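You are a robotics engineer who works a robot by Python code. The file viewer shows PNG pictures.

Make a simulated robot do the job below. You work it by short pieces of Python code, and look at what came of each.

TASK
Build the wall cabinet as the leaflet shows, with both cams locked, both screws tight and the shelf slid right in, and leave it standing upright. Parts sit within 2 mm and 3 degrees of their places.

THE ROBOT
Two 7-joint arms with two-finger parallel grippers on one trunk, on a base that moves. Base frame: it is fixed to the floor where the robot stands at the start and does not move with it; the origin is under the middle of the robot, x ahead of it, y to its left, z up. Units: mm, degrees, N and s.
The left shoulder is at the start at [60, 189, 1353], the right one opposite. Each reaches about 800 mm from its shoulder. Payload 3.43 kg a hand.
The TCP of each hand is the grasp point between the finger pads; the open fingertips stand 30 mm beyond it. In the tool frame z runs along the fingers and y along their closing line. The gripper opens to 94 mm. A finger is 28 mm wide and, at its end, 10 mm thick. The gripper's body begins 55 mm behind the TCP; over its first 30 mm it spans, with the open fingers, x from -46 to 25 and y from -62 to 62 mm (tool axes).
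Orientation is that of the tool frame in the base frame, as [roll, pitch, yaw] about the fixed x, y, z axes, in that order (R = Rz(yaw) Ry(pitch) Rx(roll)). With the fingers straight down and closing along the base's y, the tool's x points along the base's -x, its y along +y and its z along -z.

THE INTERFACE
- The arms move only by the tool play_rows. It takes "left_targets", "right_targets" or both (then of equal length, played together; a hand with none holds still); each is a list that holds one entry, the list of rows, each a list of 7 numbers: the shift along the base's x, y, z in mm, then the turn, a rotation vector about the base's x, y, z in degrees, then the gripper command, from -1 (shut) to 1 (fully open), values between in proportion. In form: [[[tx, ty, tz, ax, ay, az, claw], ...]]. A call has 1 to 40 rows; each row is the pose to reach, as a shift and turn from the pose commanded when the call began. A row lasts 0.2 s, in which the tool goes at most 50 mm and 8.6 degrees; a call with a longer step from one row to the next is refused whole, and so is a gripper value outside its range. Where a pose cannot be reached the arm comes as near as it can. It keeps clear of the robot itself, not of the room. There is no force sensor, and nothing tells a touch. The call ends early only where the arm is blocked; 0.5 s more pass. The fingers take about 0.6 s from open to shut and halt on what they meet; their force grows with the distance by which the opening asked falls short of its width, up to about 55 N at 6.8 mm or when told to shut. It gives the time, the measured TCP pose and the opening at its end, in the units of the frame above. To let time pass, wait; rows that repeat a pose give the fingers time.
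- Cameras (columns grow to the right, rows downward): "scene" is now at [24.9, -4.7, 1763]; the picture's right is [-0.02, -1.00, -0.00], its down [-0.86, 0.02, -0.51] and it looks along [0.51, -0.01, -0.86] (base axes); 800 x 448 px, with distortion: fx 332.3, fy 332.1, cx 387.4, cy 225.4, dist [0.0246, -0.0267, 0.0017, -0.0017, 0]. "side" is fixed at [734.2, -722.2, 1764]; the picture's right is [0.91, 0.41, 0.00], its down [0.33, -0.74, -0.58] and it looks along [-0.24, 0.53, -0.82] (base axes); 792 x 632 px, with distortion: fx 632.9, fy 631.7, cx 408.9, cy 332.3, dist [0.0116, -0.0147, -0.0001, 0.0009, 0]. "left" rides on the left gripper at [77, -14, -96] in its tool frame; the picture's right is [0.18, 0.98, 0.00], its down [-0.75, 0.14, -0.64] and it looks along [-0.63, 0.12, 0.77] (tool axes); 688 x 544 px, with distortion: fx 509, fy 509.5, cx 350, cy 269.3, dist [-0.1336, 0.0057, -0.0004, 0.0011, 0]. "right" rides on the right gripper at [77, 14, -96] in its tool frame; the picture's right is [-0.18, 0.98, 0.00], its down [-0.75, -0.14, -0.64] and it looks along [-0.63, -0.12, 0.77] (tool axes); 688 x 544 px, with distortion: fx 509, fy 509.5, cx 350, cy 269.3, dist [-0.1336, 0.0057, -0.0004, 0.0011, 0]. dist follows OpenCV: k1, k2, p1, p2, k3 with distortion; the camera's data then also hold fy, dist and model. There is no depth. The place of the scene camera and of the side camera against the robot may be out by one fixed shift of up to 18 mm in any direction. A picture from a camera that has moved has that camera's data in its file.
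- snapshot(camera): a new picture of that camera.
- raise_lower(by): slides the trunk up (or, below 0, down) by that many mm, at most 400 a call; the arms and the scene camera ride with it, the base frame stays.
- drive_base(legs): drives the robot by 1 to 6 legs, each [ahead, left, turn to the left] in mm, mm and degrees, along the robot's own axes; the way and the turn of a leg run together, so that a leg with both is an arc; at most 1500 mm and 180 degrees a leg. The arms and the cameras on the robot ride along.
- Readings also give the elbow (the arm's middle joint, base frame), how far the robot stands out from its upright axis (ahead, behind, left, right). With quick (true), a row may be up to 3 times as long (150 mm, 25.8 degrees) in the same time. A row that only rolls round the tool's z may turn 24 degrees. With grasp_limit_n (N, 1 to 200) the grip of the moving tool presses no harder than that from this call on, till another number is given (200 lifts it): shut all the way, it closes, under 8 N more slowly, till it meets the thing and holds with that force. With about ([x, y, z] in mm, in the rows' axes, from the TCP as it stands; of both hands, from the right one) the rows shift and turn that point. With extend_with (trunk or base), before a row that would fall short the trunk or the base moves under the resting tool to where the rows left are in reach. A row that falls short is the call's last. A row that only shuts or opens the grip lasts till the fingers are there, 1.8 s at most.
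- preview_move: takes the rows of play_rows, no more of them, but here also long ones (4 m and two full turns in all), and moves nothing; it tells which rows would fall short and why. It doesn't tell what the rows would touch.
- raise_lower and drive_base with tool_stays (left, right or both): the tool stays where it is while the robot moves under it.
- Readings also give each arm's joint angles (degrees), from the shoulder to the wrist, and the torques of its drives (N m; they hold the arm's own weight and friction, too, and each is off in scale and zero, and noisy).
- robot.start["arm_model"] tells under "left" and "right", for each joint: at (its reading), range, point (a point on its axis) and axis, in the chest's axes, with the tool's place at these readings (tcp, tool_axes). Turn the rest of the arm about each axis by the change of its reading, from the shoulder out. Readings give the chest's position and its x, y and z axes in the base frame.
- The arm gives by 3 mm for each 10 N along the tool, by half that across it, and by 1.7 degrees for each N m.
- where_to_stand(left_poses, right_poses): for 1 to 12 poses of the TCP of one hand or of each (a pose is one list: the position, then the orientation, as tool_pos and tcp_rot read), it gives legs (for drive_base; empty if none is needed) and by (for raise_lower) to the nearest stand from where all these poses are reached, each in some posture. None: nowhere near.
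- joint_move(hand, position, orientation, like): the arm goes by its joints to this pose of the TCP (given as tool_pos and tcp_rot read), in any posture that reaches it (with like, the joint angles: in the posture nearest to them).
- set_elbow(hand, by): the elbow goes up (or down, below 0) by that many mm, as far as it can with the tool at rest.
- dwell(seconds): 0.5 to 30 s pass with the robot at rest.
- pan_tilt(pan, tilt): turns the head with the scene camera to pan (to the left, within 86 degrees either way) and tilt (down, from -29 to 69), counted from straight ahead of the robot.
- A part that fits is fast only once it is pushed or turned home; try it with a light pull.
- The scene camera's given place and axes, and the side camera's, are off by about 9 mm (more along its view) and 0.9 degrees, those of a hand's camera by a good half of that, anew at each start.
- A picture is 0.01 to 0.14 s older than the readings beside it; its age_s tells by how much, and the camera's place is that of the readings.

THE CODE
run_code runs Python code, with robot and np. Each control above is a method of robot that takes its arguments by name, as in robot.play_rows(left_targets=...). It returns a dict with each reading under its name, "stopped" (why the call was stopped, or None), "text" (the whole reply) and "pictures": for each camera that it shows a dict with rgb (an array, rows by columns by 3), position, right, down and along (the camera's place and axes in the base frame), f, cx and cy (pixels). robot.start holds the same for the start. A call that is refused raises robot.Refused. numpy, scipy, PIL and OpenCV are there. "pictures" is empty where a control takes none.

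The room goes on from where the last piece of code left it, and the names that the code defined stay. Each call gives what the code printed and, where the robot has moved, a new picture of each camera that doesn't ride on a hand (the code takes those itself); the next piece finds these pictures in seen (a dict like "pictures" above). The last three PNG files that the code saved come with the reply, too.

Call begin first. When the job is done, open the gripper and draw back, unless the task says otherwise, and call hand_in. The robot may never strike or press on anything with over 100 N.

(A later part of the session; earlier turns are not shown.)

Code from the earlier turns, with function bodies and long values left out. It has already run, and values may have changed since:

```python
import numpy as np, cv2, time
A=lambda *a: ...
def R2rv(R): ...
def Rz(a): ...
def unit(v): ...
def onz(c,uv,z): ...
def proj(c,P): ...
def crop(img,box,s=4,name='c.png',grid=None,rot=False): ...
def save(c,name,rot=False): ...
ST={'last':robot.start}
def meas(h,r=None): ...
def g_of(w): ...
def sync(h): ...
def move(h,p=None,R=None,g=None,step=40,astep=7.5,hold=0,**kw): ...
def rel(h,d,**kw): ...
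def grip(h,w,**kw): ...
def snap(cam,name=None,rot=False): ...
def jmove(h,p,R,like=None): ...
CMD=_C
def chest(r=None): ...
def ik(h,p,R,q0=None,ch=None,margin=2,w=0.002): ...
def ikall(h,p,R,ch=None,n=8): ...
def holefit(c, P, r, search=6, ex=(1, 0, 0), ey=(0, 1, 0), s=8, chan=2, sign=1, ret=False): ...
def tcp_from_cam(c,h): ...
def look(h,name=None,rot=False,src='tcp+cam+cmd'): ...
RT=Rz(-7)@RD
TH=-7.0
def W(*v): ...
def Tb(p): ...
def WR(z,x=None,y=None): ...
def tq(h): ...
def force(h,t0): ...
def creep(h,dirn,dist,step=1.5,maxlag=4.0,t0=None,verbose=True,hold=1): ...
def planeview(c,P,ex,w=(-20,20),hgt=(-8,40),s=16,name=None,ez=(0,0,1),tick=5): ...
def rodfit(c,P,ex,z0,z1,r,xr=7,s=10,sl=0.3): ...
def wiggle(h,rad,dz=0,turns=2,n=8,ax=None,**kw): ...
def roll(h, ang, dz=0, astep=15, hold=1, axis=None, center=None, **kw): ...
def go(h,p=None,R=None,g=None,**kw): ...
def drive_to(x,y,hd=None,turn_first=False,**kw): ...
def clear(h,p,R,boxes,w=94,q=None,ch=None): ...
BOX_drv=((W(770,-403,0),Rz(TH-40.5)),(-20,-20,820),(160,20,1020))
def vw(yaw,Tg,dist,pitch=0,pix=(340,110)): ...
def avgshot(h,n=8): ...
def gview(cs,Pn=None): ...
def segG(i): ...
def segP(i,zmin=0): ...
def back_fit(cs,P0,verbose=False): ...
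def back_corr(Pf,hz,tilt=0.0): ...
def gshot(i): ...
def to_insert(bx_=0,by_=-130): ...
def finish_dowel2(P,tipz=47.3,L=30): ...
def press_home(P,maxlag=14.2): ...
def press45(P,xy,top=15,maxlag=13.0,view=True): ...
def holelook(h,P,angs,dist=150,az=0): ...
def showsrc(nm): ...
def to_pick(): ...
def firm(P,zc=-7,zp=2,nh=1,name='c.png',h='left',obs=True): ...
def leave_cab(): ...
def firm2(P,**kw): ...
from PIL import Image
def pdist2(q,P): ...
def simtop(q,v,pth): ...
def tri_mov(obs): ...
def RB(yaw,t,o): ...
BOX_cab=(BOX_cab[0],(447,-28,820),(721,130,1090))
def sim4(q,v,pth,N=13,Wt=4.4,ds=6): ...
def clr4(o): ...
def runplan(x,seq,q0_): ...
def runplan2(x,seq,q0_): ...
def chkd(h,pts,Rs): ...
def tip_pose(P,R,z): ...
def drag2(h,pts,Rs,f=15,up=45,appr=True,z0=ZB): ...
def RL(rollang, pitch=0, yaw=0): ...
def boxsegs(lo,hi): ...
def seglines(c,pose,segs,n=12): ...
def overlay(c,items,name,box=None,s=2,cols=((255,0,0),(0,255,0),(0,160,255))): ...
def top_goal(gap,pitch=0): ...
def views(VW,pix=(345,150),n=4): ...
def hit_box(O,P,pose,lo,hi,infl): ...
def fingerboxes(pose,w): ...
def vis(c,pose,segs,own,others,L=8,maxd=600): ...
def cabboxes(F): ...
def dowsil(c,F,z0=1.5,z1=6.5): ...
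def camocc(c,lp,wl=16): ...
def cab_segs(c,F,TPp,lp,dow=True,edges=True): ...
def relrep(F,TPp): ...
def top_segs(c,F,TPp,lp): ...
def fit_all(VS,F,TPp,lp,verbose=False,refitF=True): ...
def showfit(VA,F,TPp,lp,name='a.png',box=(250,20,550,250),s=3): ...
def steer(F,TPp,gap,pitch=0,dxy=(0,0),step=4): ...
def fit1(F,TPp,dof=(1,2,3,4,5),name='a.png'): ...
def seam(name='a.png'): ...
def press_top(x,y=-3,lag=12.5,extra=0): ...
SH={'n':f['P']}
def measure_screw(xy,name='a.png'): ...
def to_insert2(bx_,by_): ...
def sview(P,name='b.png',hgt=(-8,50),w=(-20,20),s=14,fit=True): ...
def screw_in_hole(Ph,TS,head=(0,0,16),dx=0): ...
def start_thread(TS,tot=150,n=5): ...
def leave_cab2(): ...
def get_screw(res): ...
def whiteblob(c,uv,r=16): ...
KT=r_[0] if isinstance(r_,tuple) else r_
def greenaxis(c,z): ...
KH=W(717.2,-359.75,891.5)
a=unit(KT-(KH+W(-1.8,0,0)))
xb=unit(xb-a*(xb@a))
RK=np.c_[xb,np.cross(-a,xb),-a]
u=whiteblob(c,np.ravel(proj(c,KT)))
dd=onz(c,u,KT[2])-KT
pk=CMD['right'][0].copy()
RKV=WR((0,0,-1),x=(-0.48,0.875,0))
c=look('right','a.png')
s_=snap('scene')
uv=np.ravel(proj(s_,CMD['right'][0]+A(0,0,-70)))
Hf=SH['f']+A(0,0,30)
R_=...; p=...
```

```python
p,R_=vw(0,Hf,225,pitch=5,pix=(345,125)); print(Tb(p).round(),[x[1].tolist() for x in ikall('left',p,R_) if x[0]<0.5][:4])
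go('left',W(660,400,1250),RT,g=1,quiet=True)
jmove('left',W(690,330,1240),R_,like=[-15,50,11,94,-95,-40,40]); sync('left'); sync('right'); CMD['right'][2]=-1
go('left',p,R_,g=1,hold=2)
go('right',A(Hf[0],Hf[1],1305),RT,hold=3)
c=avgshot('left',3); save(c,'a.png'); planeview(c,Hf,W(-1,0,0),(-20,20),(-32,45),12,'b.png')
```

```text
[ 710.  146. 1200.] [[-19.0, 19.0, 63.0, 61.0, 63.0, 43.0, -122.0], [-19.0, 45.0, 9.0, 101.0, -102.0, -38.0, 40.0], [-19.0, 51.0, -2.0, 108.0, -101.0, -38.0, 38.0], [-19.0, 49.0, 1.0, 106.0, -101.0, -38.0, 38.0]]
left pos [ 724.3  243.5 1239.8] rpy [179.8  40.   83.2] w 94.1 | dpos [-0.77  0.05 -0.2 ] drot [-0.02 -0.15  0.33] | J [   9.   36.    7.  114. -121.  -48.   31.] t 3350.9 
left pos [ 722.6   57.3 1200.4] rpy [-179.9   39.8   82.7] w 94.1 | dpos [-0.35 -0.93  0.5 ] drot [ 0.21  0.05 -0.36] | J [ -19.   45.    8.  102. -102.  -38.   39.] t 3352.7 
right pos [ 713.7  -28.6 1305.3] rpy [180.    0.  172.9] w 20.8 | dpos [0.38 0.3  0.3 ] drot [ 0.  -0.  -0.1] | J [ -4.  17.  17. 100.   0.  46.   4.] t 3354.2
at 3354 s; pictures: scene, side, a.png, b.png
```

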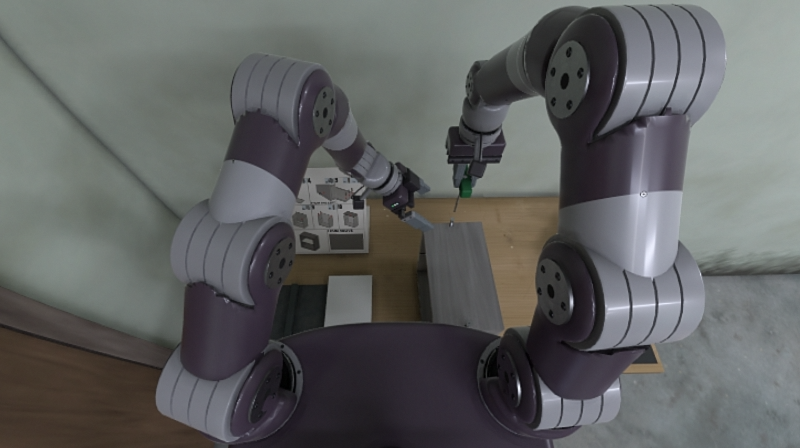

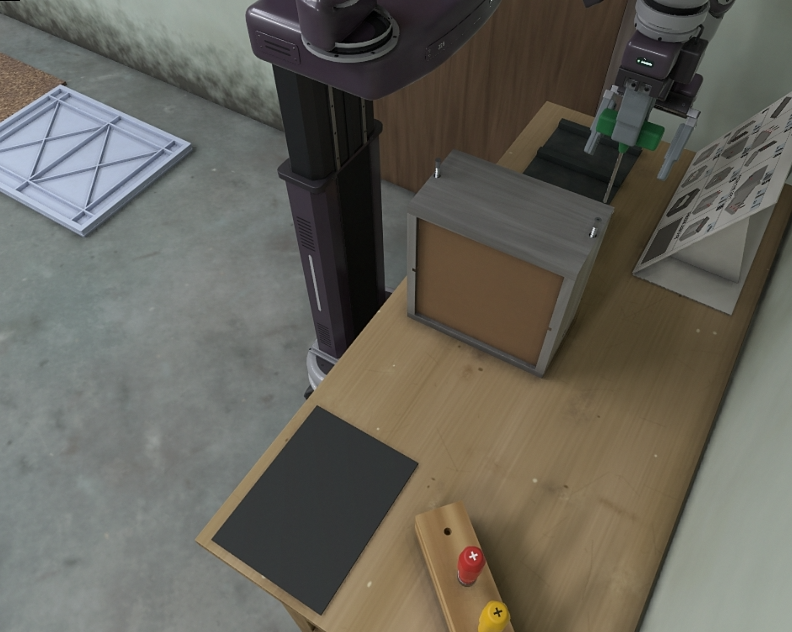

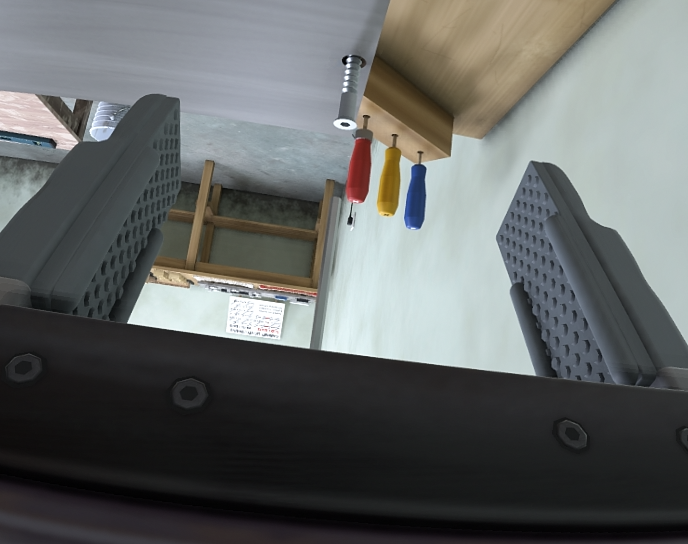

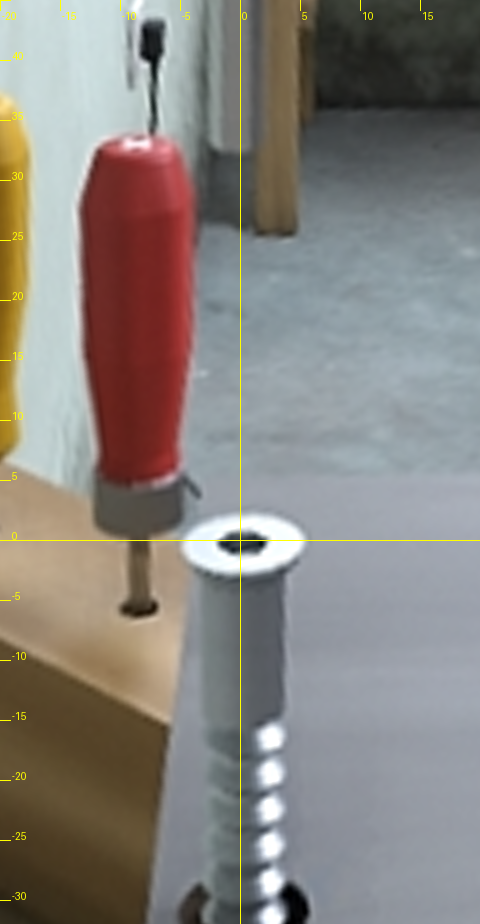

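```python
go('right',A(Hf[0],Hf[1],1283),RT,hold=2,step=10,quiet=True)
tiles=[]; obsK=[]
p0_=CMD['right'][0].copy()
for ang in (0,75,150,0,-75,-150,-75,0):
    go('right',p0_,Rz(ang)@RT,astep=15,hold=4,quiet=True); c=avgshot('left',4); pr=look('right')['pose']
    x,tilt,zm=rodfit(c,Hf,W(-1,0,0),12,30,2.15,xr=6,sl=0.08); obsK.append((ang,x,tilt,pr,c)); print(ang,round(x,2),round(tilt,1),Tb(pr[0]).round(1),ST['last']['right_joint angles'][6])
    tiles.append(planeview(c,Hf,W(-1,0,0),(-8,8),(-4,32),12))
Image.fromarray(np.hstack(tiles)).save('a.png')
```

```text
0 -0.3 -2.3 [ 712.    57.9 1283.4] 4.3
75 -2.4 -0.0 [ 712.6   58.7 1283.3] -71.1
150 -1.9 -0.0 [ 712.6   58.8 1283.7] -145.3
0 -0.0 -2.3 [ 711.5   58.5 1283.3] 4.3
-75 -2.3 0.6 [ 712.    58.5 1283.2] 79.3
-150 0.9 -0.0 [ 711.6   58.3 1283.9] 154.7
-75 -2.1 0.6 [ 712.    58.6 1283.6] 79.6
0 -0.4 -2.3 [ 712.2   58.7 1283.6] 4.4
at 3371 s; pictures: scene, side, a.png
```

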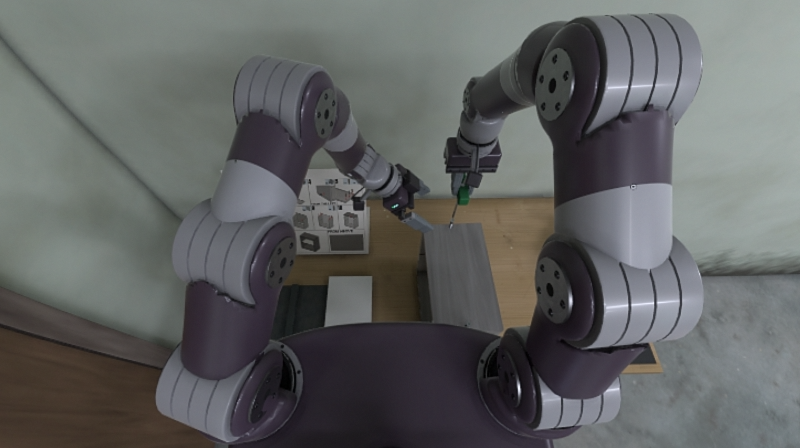

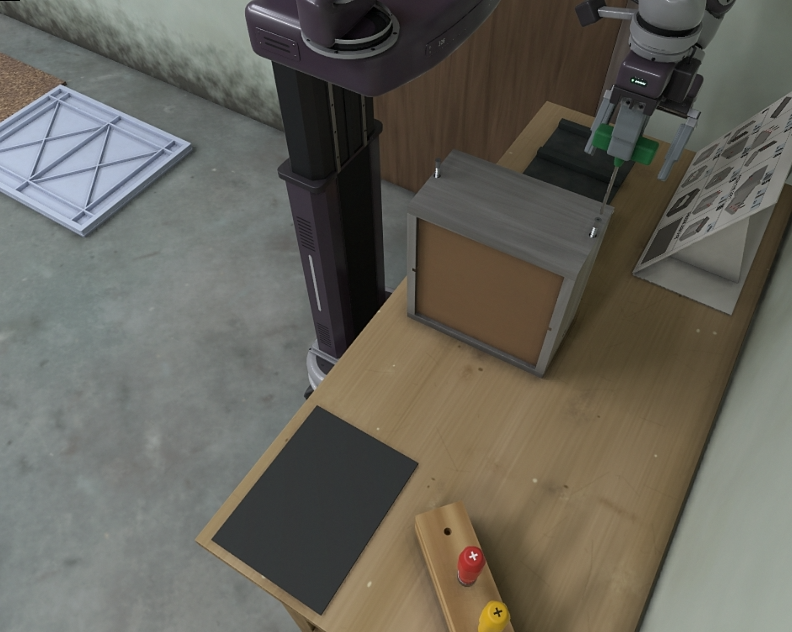

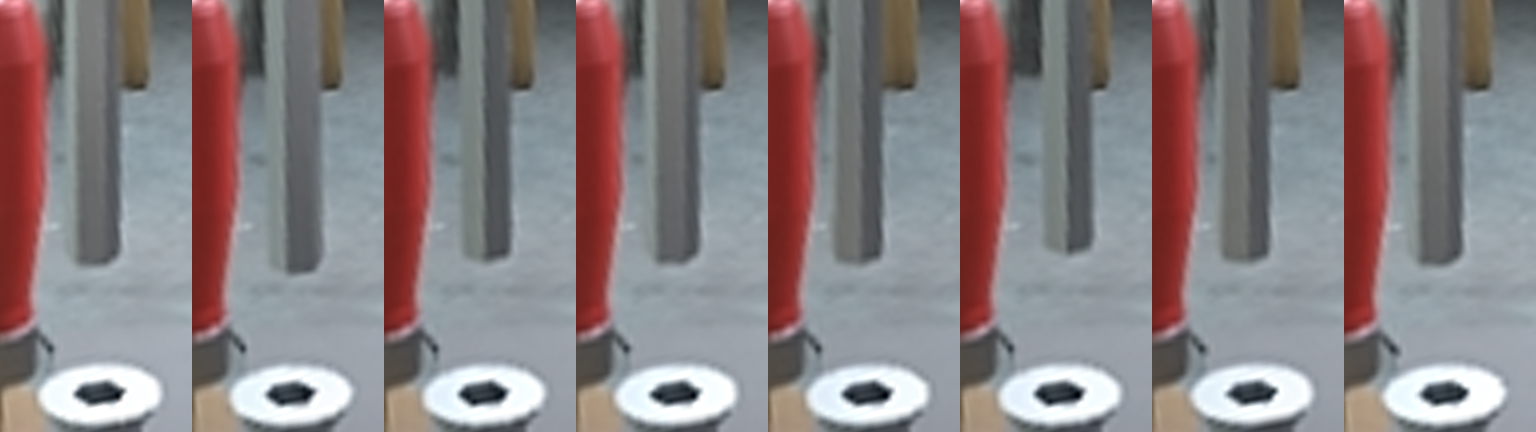

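```python
TIPK=A(0,0,142.5)
def kview(H,name='a.png',hgt=(-6,10),s=24,n=4,ret=False):
    c=avgshot('left',n); arr=planeview(c,H,W(-1,0,0),(-8,8),hgt,s,name); return arr
def headfit(h,H,search=3):
    c=avgshot(h,3); f=holefit(c,H,5.0,search=search,sign=-1); return f
Rk=Rz(127.5)@RT
go('right',p0_,Rk,astep=15,hold=2,quiet=True)
tiles=[]
for z_ in (1277,1275,1273.7):
    move('right',A(p0_[0],p0_[1],z_),Rk,step=3,hold=3,quiet=True); tiles.append(kview(Hf,None)); print(z_,meas('right')[0]-CMD['right'][0])
Image.fromarray(np.hstack(tiles)).save('a.png')
```

```text
1277 [ 0.68  0.2  -0.3 ]
1275 [-0.02  0.8   1.  ]
1273.7 [1.08 1.   0.5 ]
at 3376 s; pictures: scene, side, a.png
```

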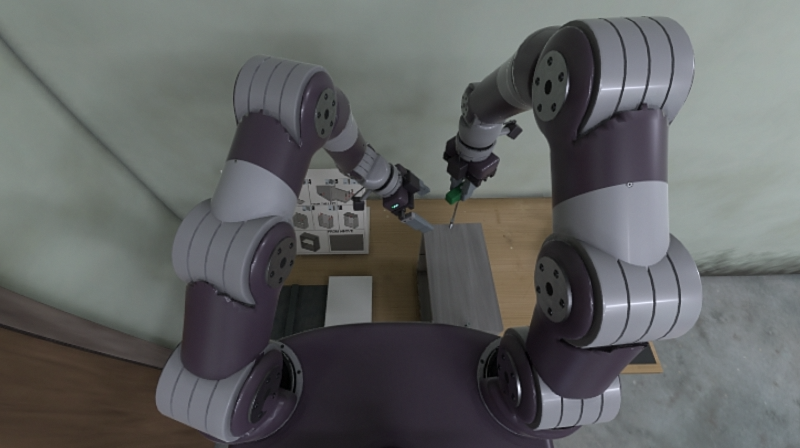

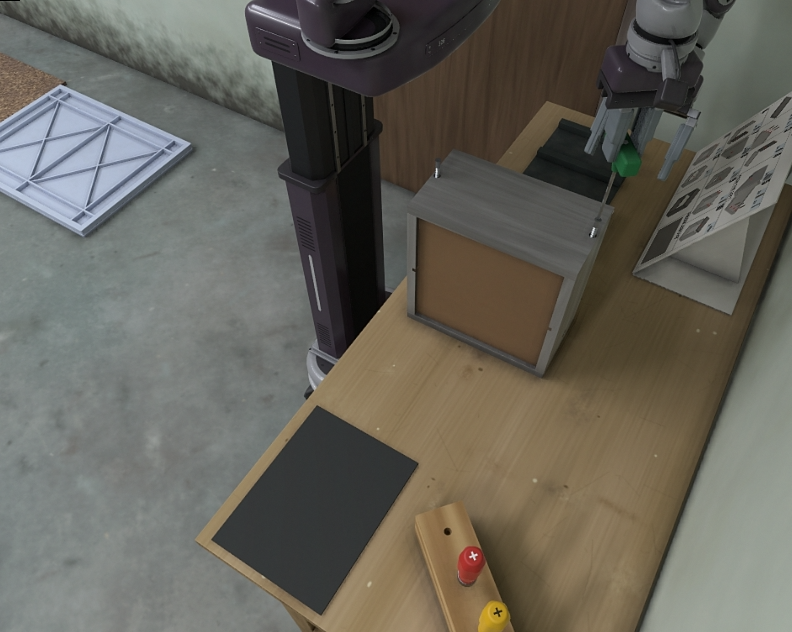

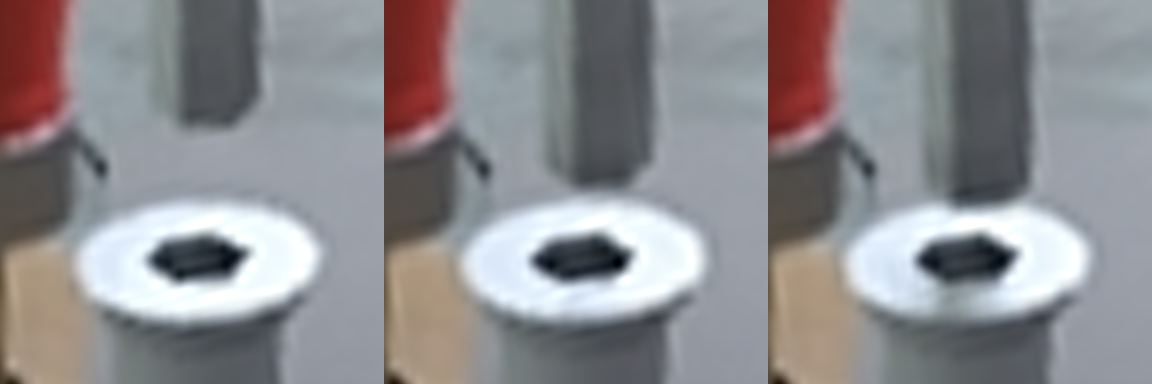

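```python
p0_=p0_+W(0.4,0,0); tiles=[]; t0=tq('right')
for z_ in (1272.7,1271.7,1270.7,1269.7):
    move('right',A(p0_[0],p0_[1],z_),Rk,step=3,hold=3,quiet=True); tiles.append(kview(Hf,None)); print(z_,meas('right')[0]-CMD['right'][0],force('right',t0).round(1))
Image.fromarray(np.hstack(tiles)).save('a.png')
```

```text
1272.7 [0.48 0.25 0.1 ] [-0.4 -0.1  0.8]
1271.7 [2.08 0.15 0.8 ] [ 0.5  0.1 -0.6]
1270.7 [0.38 1.25 1.4 ] [-0.2 -0.6  0.1]
1269.7 [ 0.48  0.35 -0.2 ] [ 0.9  0.5 -0.6]
at 3380 s; pictures: scene, side, a.png
```

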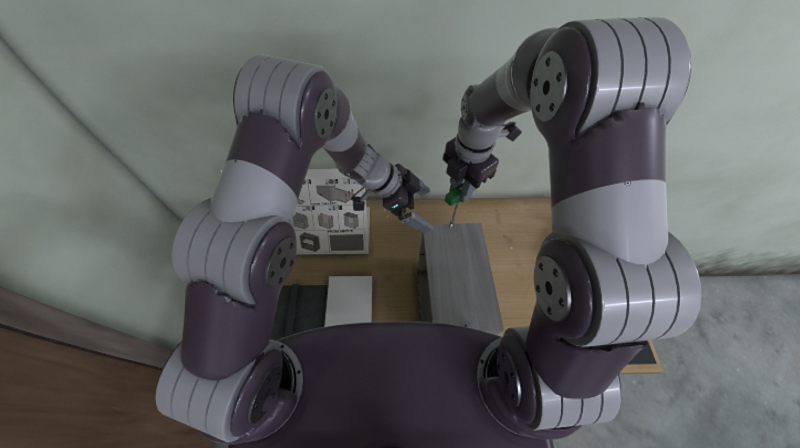

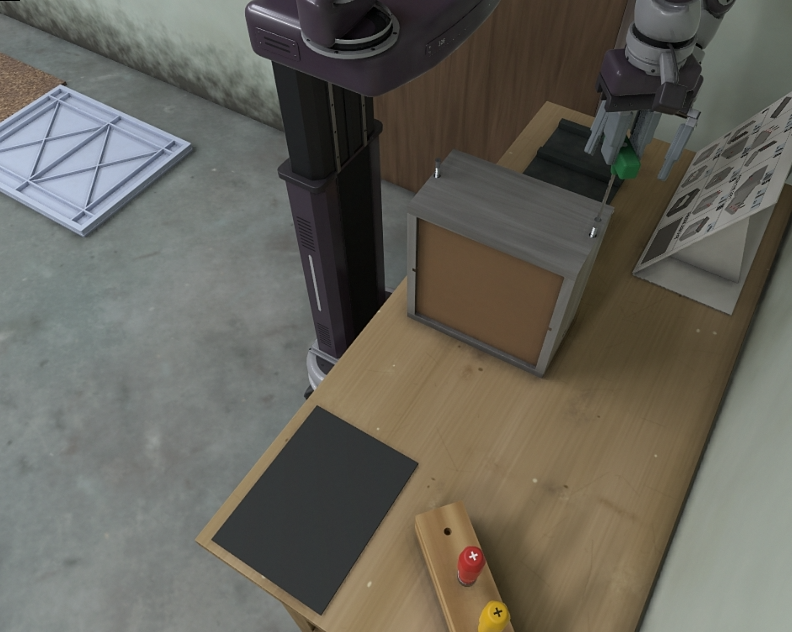

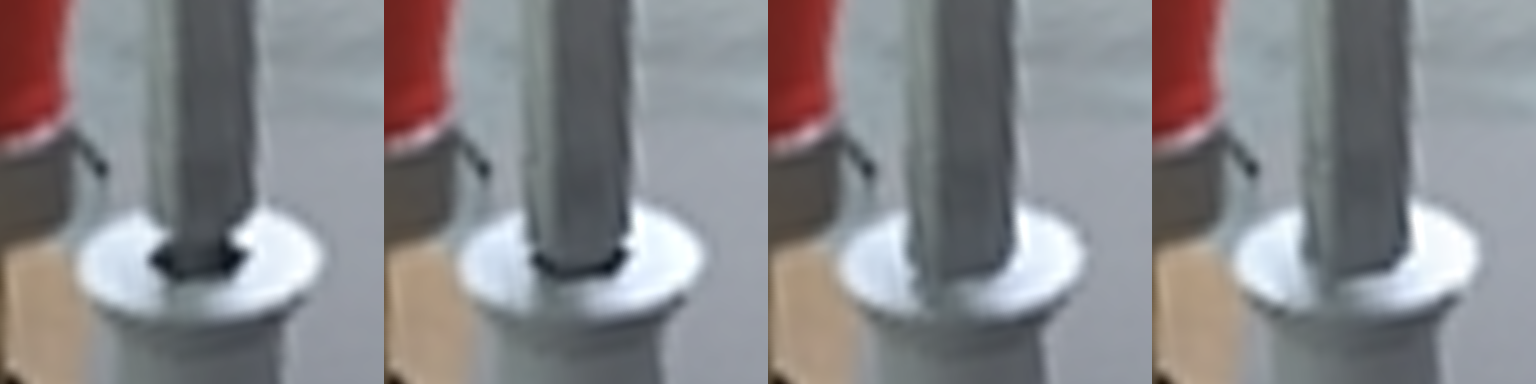

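```python
log=creep('right',(0,0,-1),9,step=1.0,maxlag=3.2,verbose=False,t0=t0); print([(round(a_,1),round(float(b_),1)) for a_,b_ in log],meas('right')[0],force('right',t0).round(1))
def sideH(H,name=None,hgt=(-34,8),s=12,n=3): return planeview(avgshot('left',n),H,W(-1,0,0),(-8,8),hgt,s,name)
tiles=[sideH(Hf)]; print('t7',tq('right')[6])
for i in range(3):
    roll('right',60,dz=0.5,astep=10,hold=1,quiet=True); p,R=meas('right'); print('t7 %.2f'%tq('right')[6],p[2],(p-CMD['right'][0]).round(1),R2rv(CMD['right'][1].T@R).round(1),ST['last']['right_joint angles'][6]); tiles.append(sideH(Hf))
Image.fromarray(np.hstack(tiles)).save('a.png')
```

```text
[(1.0, 0.8), (2.0, 1.5), (3.0, 2.4), (4.0, 3.4)] [ 713.2  -27.8 1268.9] [ 0.7 -0.3  4.6]
t7 0.01
t7 0.10 1268.5 [-0.3  0.8  3.3] [-0.1  0.2 -0.3] -63.1
t7 0.12 1268.0 [-0.4  0.6  3.3] [ 0.1  0.1 -0.5] -3.4
t7 0.20 1267.1 [-1.2  0.4  2.9] [-0.1  0.2 -0.2] 56.5
at 3387 s; pictures: scene, side, a.png
```

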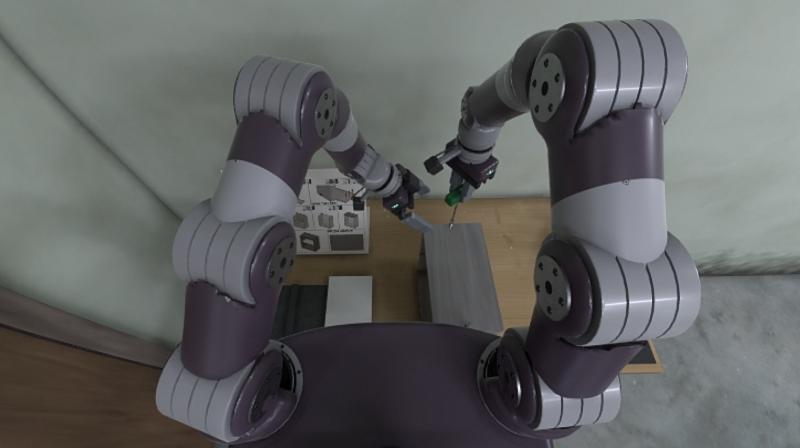

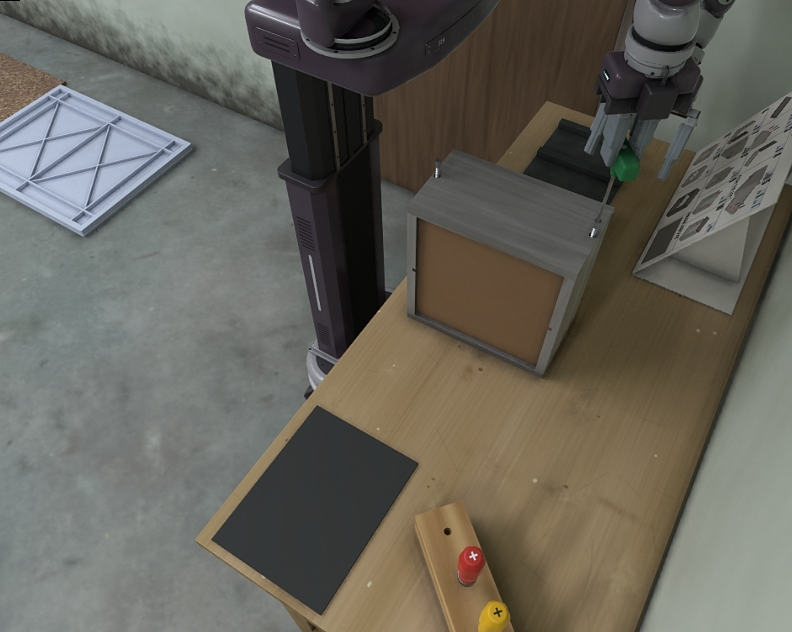

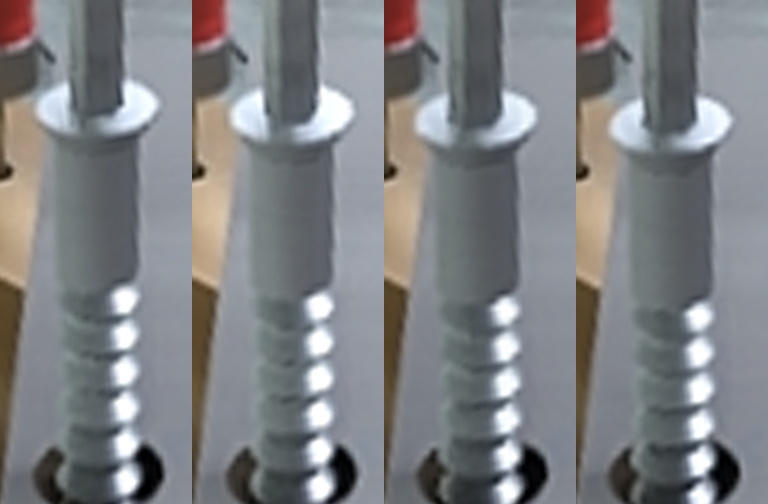

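```python
tiles=[]
roll('right',90,dz=0.76,astep=10,hold=1,quiet=True); print('t7 %.2f'%tq('right')[6],meas('right')[0][2],ST['last']['right_joint angles'][6]); tiles.append(sideH(Hf,hgt=(-12,8),s=24))
roll('right',-60,dz=0,astep=10,hold=2,quiet=True); print('t7 %.2f'%tq('right')[6],meas('right')[0][2],ST['last']['right_joint angles'][6]); tiles.append(sideH(Hf,hgt=(-12,8),s=24))
roll('right',-60,dz=0,astep=10,hold=2,quiet=True); print('t7 %.2f'%tq('right')[6],meas('right')[0][2],ST['last']['right_joint angles'][6]); tiles.append(sideH(Hf,hgt=(-12,8),s=24))
Image.fromarray(np.hstack(tiles)).save('a.png')
```

```text
t7 0.17 1266.1 146.1
t7 -0.11 1266.5 87.0
t7 -0.14 1267.6 27.5
at 3392 s; pictures: scene, side, a.png
```

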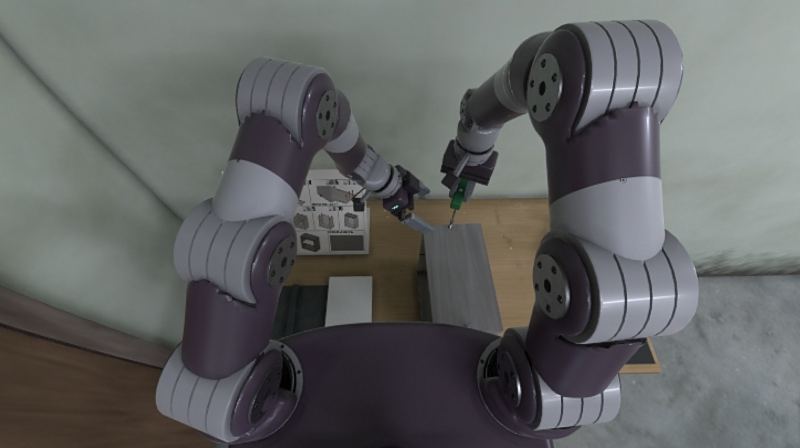

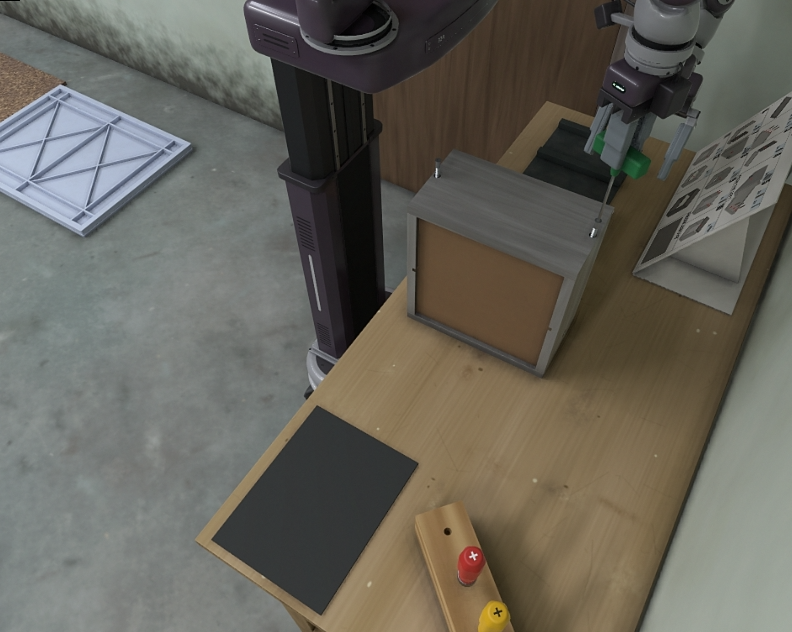

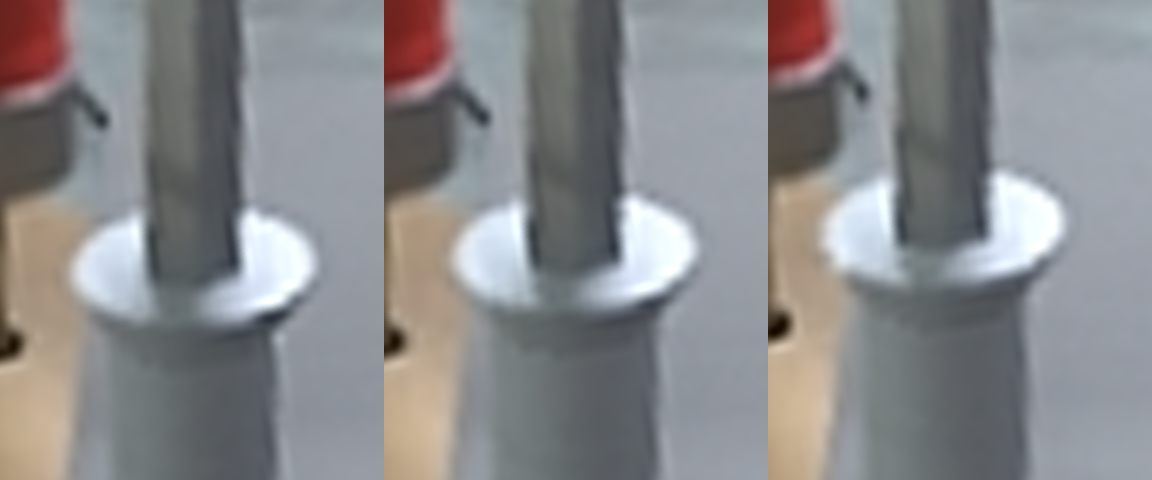

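```python
def lagz(h='right'):
    p,R=meas(h); c=snap(h); pc,_=tcp_from_cam(c,h); return (p+pc)/2-CMD[h][0]
def headz(H,z0):
    # height of the head's bright face above H (apparent), and its sideways place
    arr=planeview(avgshot('left',2),H,W(-1,0,0),(-8,8),(z0-6,z0+6),10).astype(float); return arr
def kstroke(tot=300,step=60,tmax=0.6,lag0=3.2,verbose=True):
    out=[]; done=0; hit=False
    while done<tot-0.1:
        st=min(step,tot-done); lag=lagz()[2]; dz=3.0*st/360+np.clip((lag0-lag)*0.4,-0.4,0.4)
        roll('right',st,dz=dz,astep=10,hold=1,quiet=True); done+=st
        p,R=meas('right'); t7=tq('right')[6]; out.append('%.2f/%.1f'%(t7,-R2rv(CMD['right'][1].T@R)[2]))
        if t7>tmax: hit=True; break
    e=lagz(); print('stroke',done,' '.join(out),'z %.1f'%(CMD['right'][0][2]+e[2]),'e',e.round(1),'j7',ST['last']['right_joint angles'][6],'w',ST['last']['right_grip_width'])
    return hit,done
def kreset(back=300,H=None,un=1.0):
    roll('right',-un,dz=0,hold=1,quiet=True); l0=np.mean([lagz()[2]]); pe=CMD['right'][0].copy(); zin=pe[2]+l0
    move('right',A(pe[0],pe[1],zin+5),step=4,hold=1,quiet=True); t0=tq('right')
    roll('right',-(back-un),dz=0,astep=22,hold=2,quiet=True); t0=tq('right')
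    move('right',A(pe[0],pe[1],zin+2.8),step=2,hold=1,quiet=True); move('right',A(pe[0],pe[1],zin-3.0),step=1.5,hold=2,quiet=True)
    e=lagz(); z1=CMD['right'][0][2]+e[2]; F_=force('right',t0)[2]; tag=''
    if z1-zin>1.3:
        wiggle('right',0.8,dz=0,turns=2,quiet=True); e=lagz(); tag='wiggled(%.1f)'%(z1-zin); z1=CMD['right'][0][2]+e[2]
    print(' reset: dz %.1f F %.0f'%(z1-zin,F_),e.round(1),tag); return z1-zin
def ktile(Hs,zt): # view round the head; Hs: hole at top face
    zh=CMD['right'][0][2]+3-TIPK[2]+4.3-Hs[2]
    return planeview(avgshot('left',2),Hs,W(-1,0,0),(-9,9),(-5,36),9)
Hs=SH['f']
kstroke(120); tiles=[ktile(Hs,0)]
for k_ in range(2):
    dzr=kreset(); tiles.append(ktile(Hs,0))
    if dzr>1.5: break
    hit,done=kstroke(); tiles.append(ktile(Hs,0))
    if hit: break
Image.fromarray(np.hstack(tiles)).resize((len(tiles)*324,738),Image.BICUBIC).save('a.png')
```

```text
stroke 120 0.03/0.1 0.12/-0.0 z 1266.8 e [ 0.4 -0.3  3.6] j7 146.6 w 20.8
 reset: dz 0.1 F 7 [0.5 0.9 3.1] 
stroke 300 0.27/0.5 0.21/0.2 0.27/0.8 0.28/0.5 0.26/0.4 z 1263.9 e [0.3 0.5 2.9] j7 146.3 w 20.8
 reset: dz 0.9 F 8 [0.2 0.4 3.9] 
stroke 300 0.18/0.5 0.26/0.5 0.30/0.7 0.33/0.6 0.29/0.8 z 1261.8 e [ 0.2 -0.3  3.5] j7 145.8 w 20.8
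at 3428 s; pictures: scene, side, a.png
```

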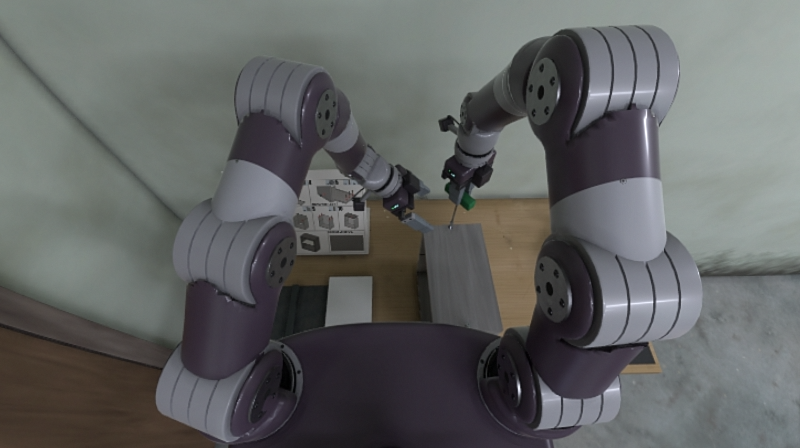

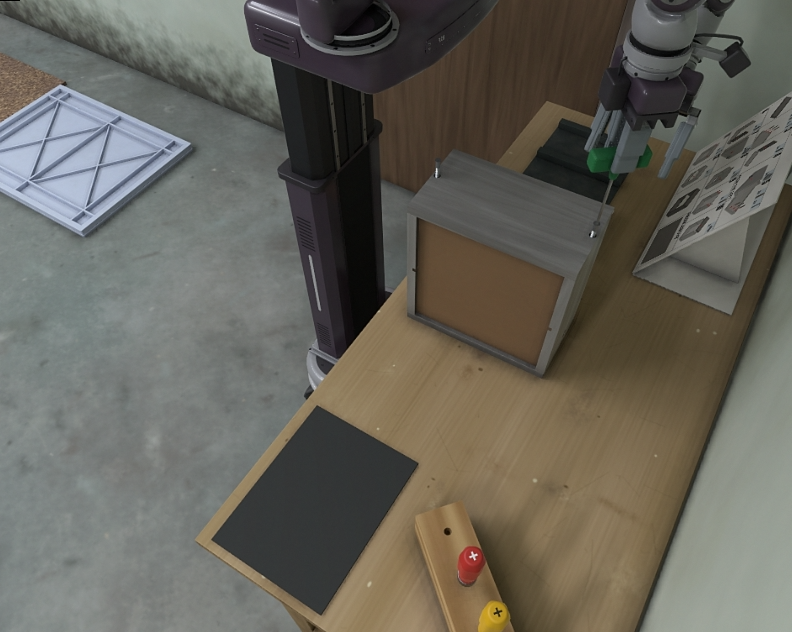

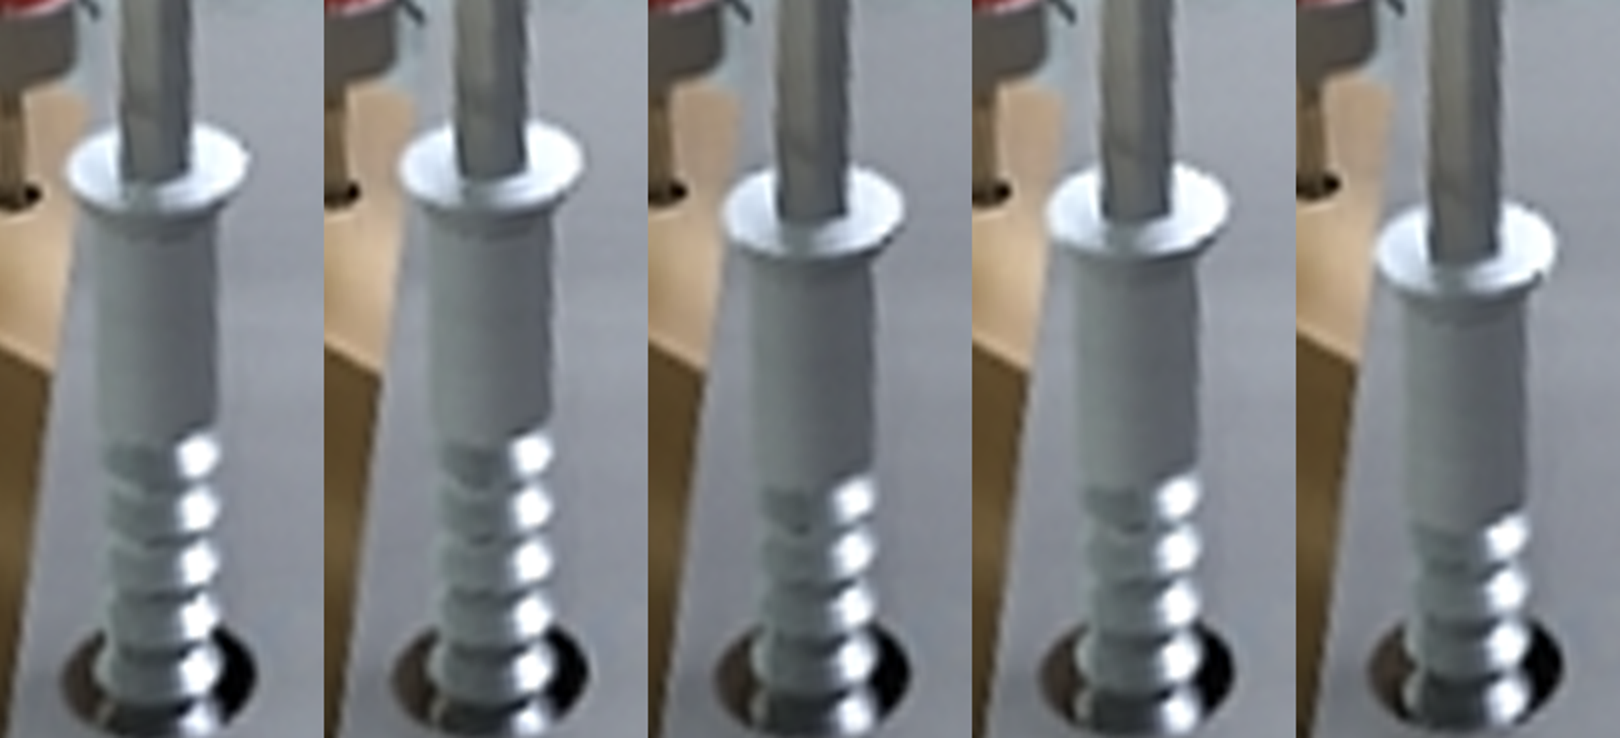

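```python
p,R_=vw(0,Hs+A(0,0,10),250,pitch=0,pix=(345,105)); print(Tb(p).round()); go('left',p,R_,step=10,astep=3,hold=2,quiet=True); print(lagz())
def drive_n(n,tmax=0.9,name='a.png',tot=300):
    tiles=[]; hit=False
    for k_ in range(n):
        dzr=kreset(ST.get('lastdone',300))
        if dzr>1.5: tiles.append(ktile(Hs,0)); print('not seated'); ST['lastdone']=0; break
        hit,done=kstroke(tot,tmax=tmax); ST['lastdone']=done; tiles.append(ktile(Hs,0))
        if hit: break
    Image.fromarray(np.hstack(tiles)).resize((len(tiles)*324,738),Image.BICUBIC).save(name); return hit
ST['lastdone']=300
drive_n(4)
```

```text
[ 711.  172. 1189.]
[ 0.31 -0.19  3.51]
 reset: dz -0.2 F 7 [-0.2 -0.1  2.8] 
stroke 300 0.25/0.7 0.38/0.9 0.39/1.1 0.22/0.9 0.37/0.9 z 1259.6 e [0.2 1.3 3.2] j7 146.0 w 20.8
 reset: dz -0.2 F 6 [0.4 0.3 2.8] 
stroke 300 0.43/0.8 0.34/0.7 0.44/1.2 0.51/0.7 0.51/0.7 z 1256.4 e [0.3 0.  2.9] j7 146.3 w 20.9
 reset: dz 0.4 F 7 [0.6 0.2 3.4] 
stroke 300 0.51/1.0 0.49/1.1 0.47/1.2 0.53/1.3 0.52/1.2 z 1254.1 e [0.1 0.9 3. ] j7 146.0 w 20.9
 reset: dz 1.1 F 7 [-0.5  0.5  4.1] 
stroke 300 0.60/1.3 0.56/1.2 0.64/1.3 0.53/1.3 0.58/1.3 z 1251.2 e [ 0.5 -0.2  2.4] j7 146.4 w 20.9
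at 3492 s; pictures: scene, side, a.png
```

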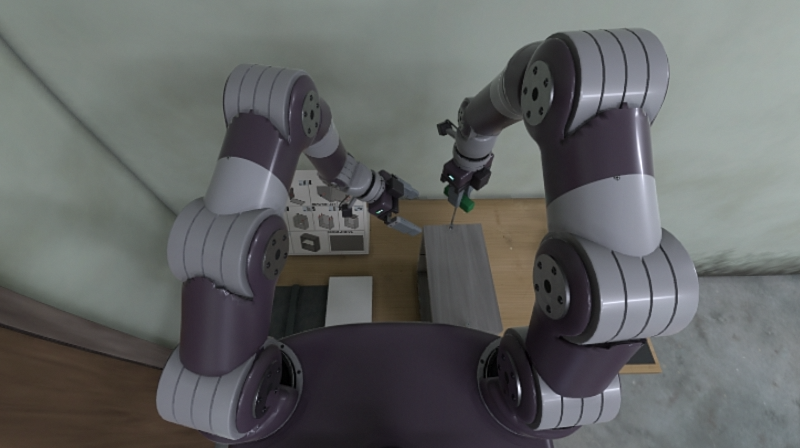

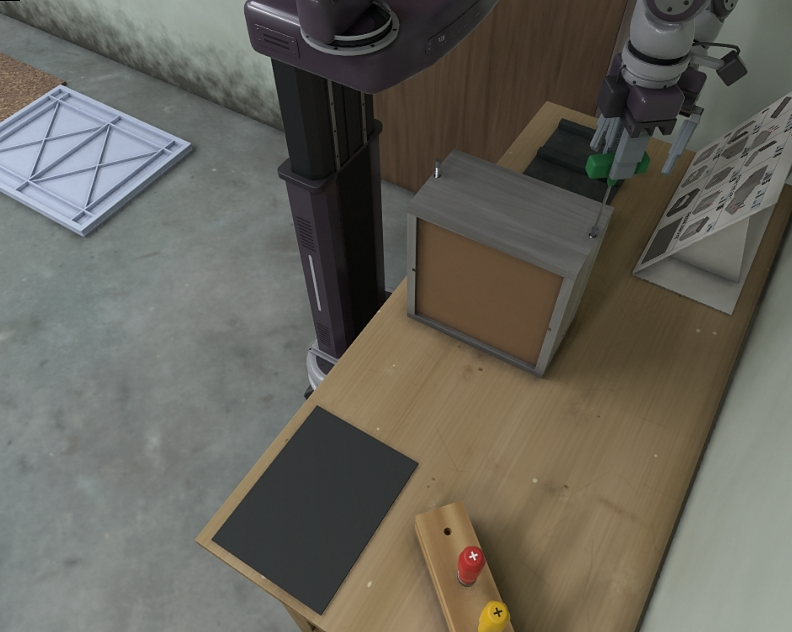

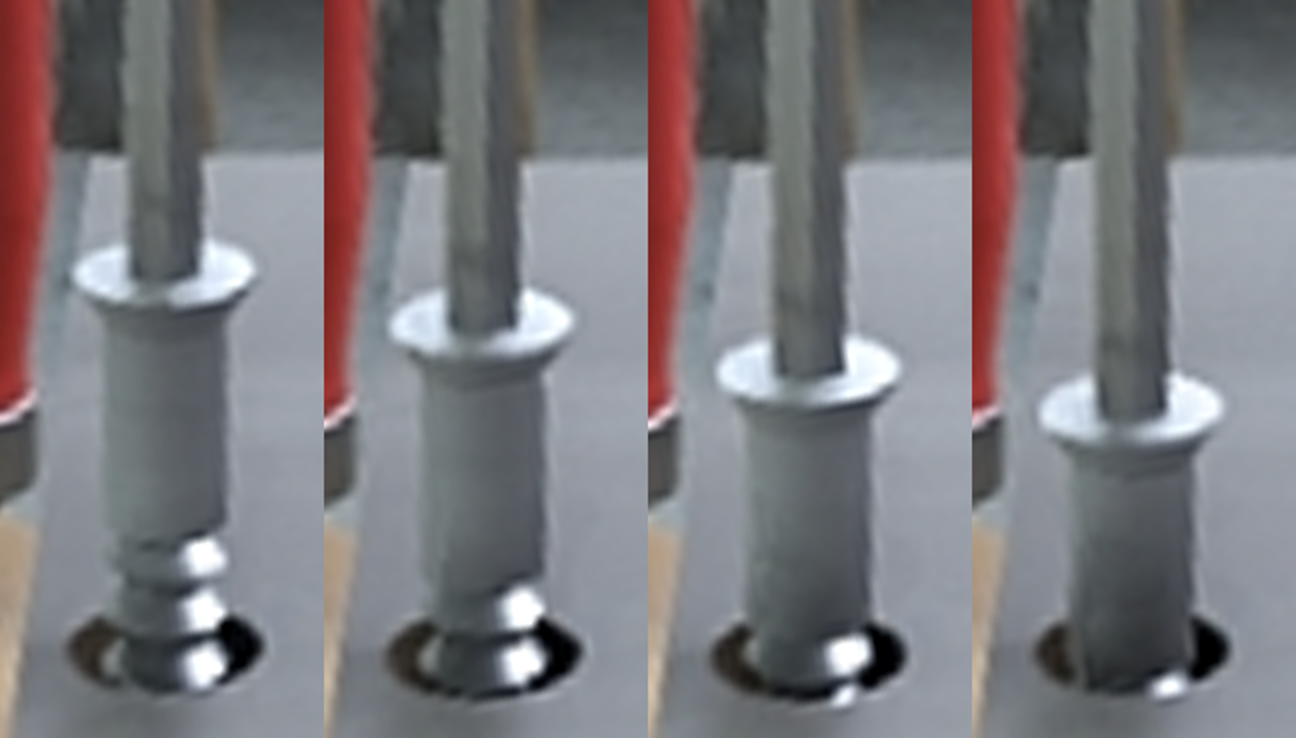

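```python
kreset.__defaults__=(300,None,2.2)
drive_n(4,tmax=1.2)
```

```text
reset: dz -0.3 F 5 [0.7 0.8 2.7] 
stroke 300 0.56/1.6 0.62/1.3 0.73/1.3 0.69/1.5 0.65/1.7 z 1248.8 e [0.5 0.9 2.7] j7 145.8 w 20.9
 reset: dz 0.6 F 8 [1.6 0.3 3.6] wiggled(1.5)
stroke 300 0.54/1.5 0.66/1.4 0.79/1.6 0.77/1.8 0.72/1.4 z 1246.6 e [-0.8 -0.1  2.9] j7 145.6 w 20.9
 reset: dz 0.7 F 8 [0.8 0.5 3.7] 
stroke 300 0.76/1.8 0.77/1.8 0.79/1.6 0.82/1.8 0.76/1.8 z 1244.8 e [-0.2 -1.5  3. ] j7 146.2 w 20.9
 reset: dz 2.2 F 12 [-0.7  0.   5.2] wiggled(2.2)
not seated
at 3556 s; pictures: scene, side, a.png
```

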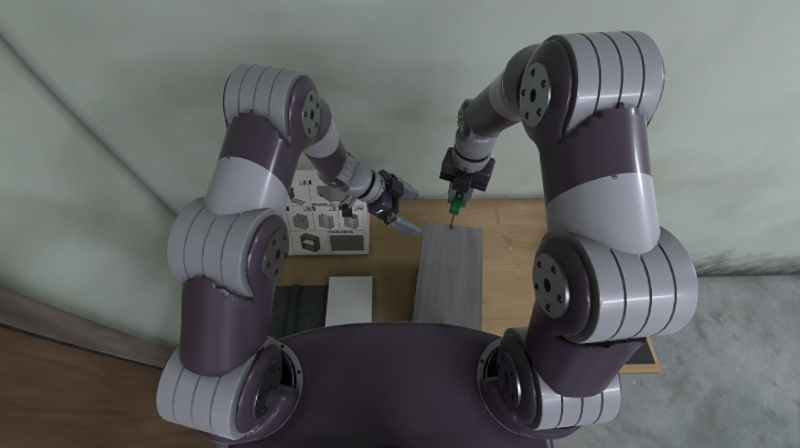

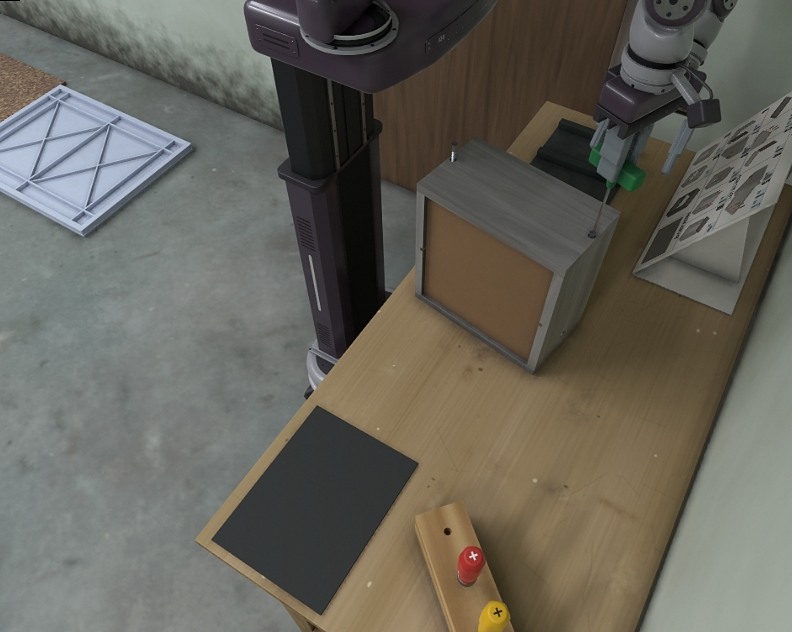

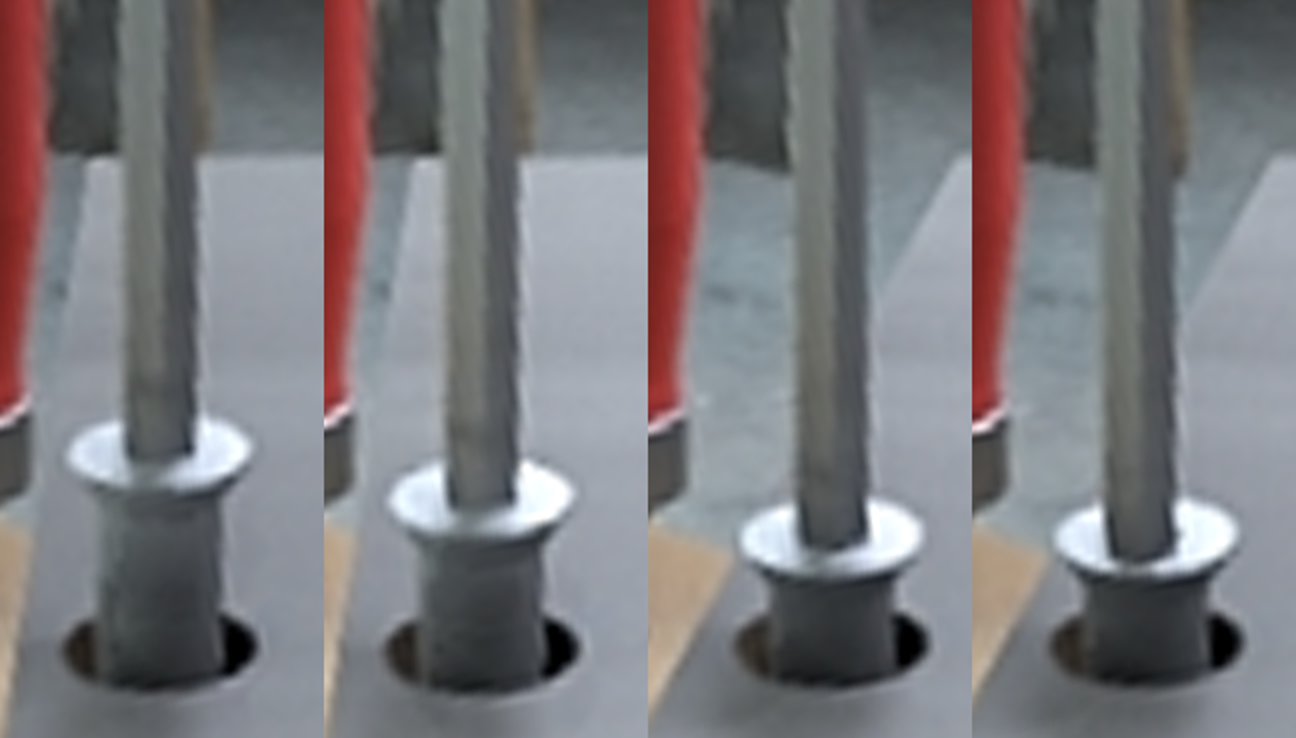

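```python
rel('right',(0,0,40),step=8,hold=1,quiet=True); print(CMD['right'][0],ST['last']['right_joint angles'])
FULL=[((-8,-80,-265),(262,70,16))]
def body_segs(c,F,extra=()):
    own=[(F,(-8,-80,0),(262,70,16)),(F,(-8,-80,-249),(8,70,0)),(F,(246,-80,-249),(262,70,0)),(F,(-8,-80,-265),(262,70,-249)),(F,(2.6,-71.3,-254),(251.4,-68.3,4))]
    S=boxsegs(*FULL[0])+[((x,70,-249),(x,70,0)) for x in (8,246)]+[((8,70,z),(246,70,z)) for z in (0,-249)]+[((x,-80,-249),(x,-80,0)) for x in (8,246)]
    oth=list(extra)+(fingerboxes(c['pose'],ST['last'][c['hand']+'_grip_width']) if 'hand' in c else [])
    return vis(c,F,S,own,oth,maxd=2000)
def cabguess(yaw,far): R=Rz(TH+yaw); return (A(far[0],far[1],1084.3)-R@A(254,0,0),R)
cs=snap('side'); cL=avgshot('left',2)
F=cabguess(-11,Hs)
overlay(cs,[(F,body_segs(cs,F))],'a.png',(380,120,660,400),3); overlay(cL,[(F,body_segs(cL,F))],'b.png',(0,0,688,400),2)
```

```text
[ 713.72  -28.95 1282.07] [-4.5, 15.9, 27.0, 94.9, -0.3, 42.5, -152.9]
at 3557 s; pictures: scene, side, a.png, b.png
```

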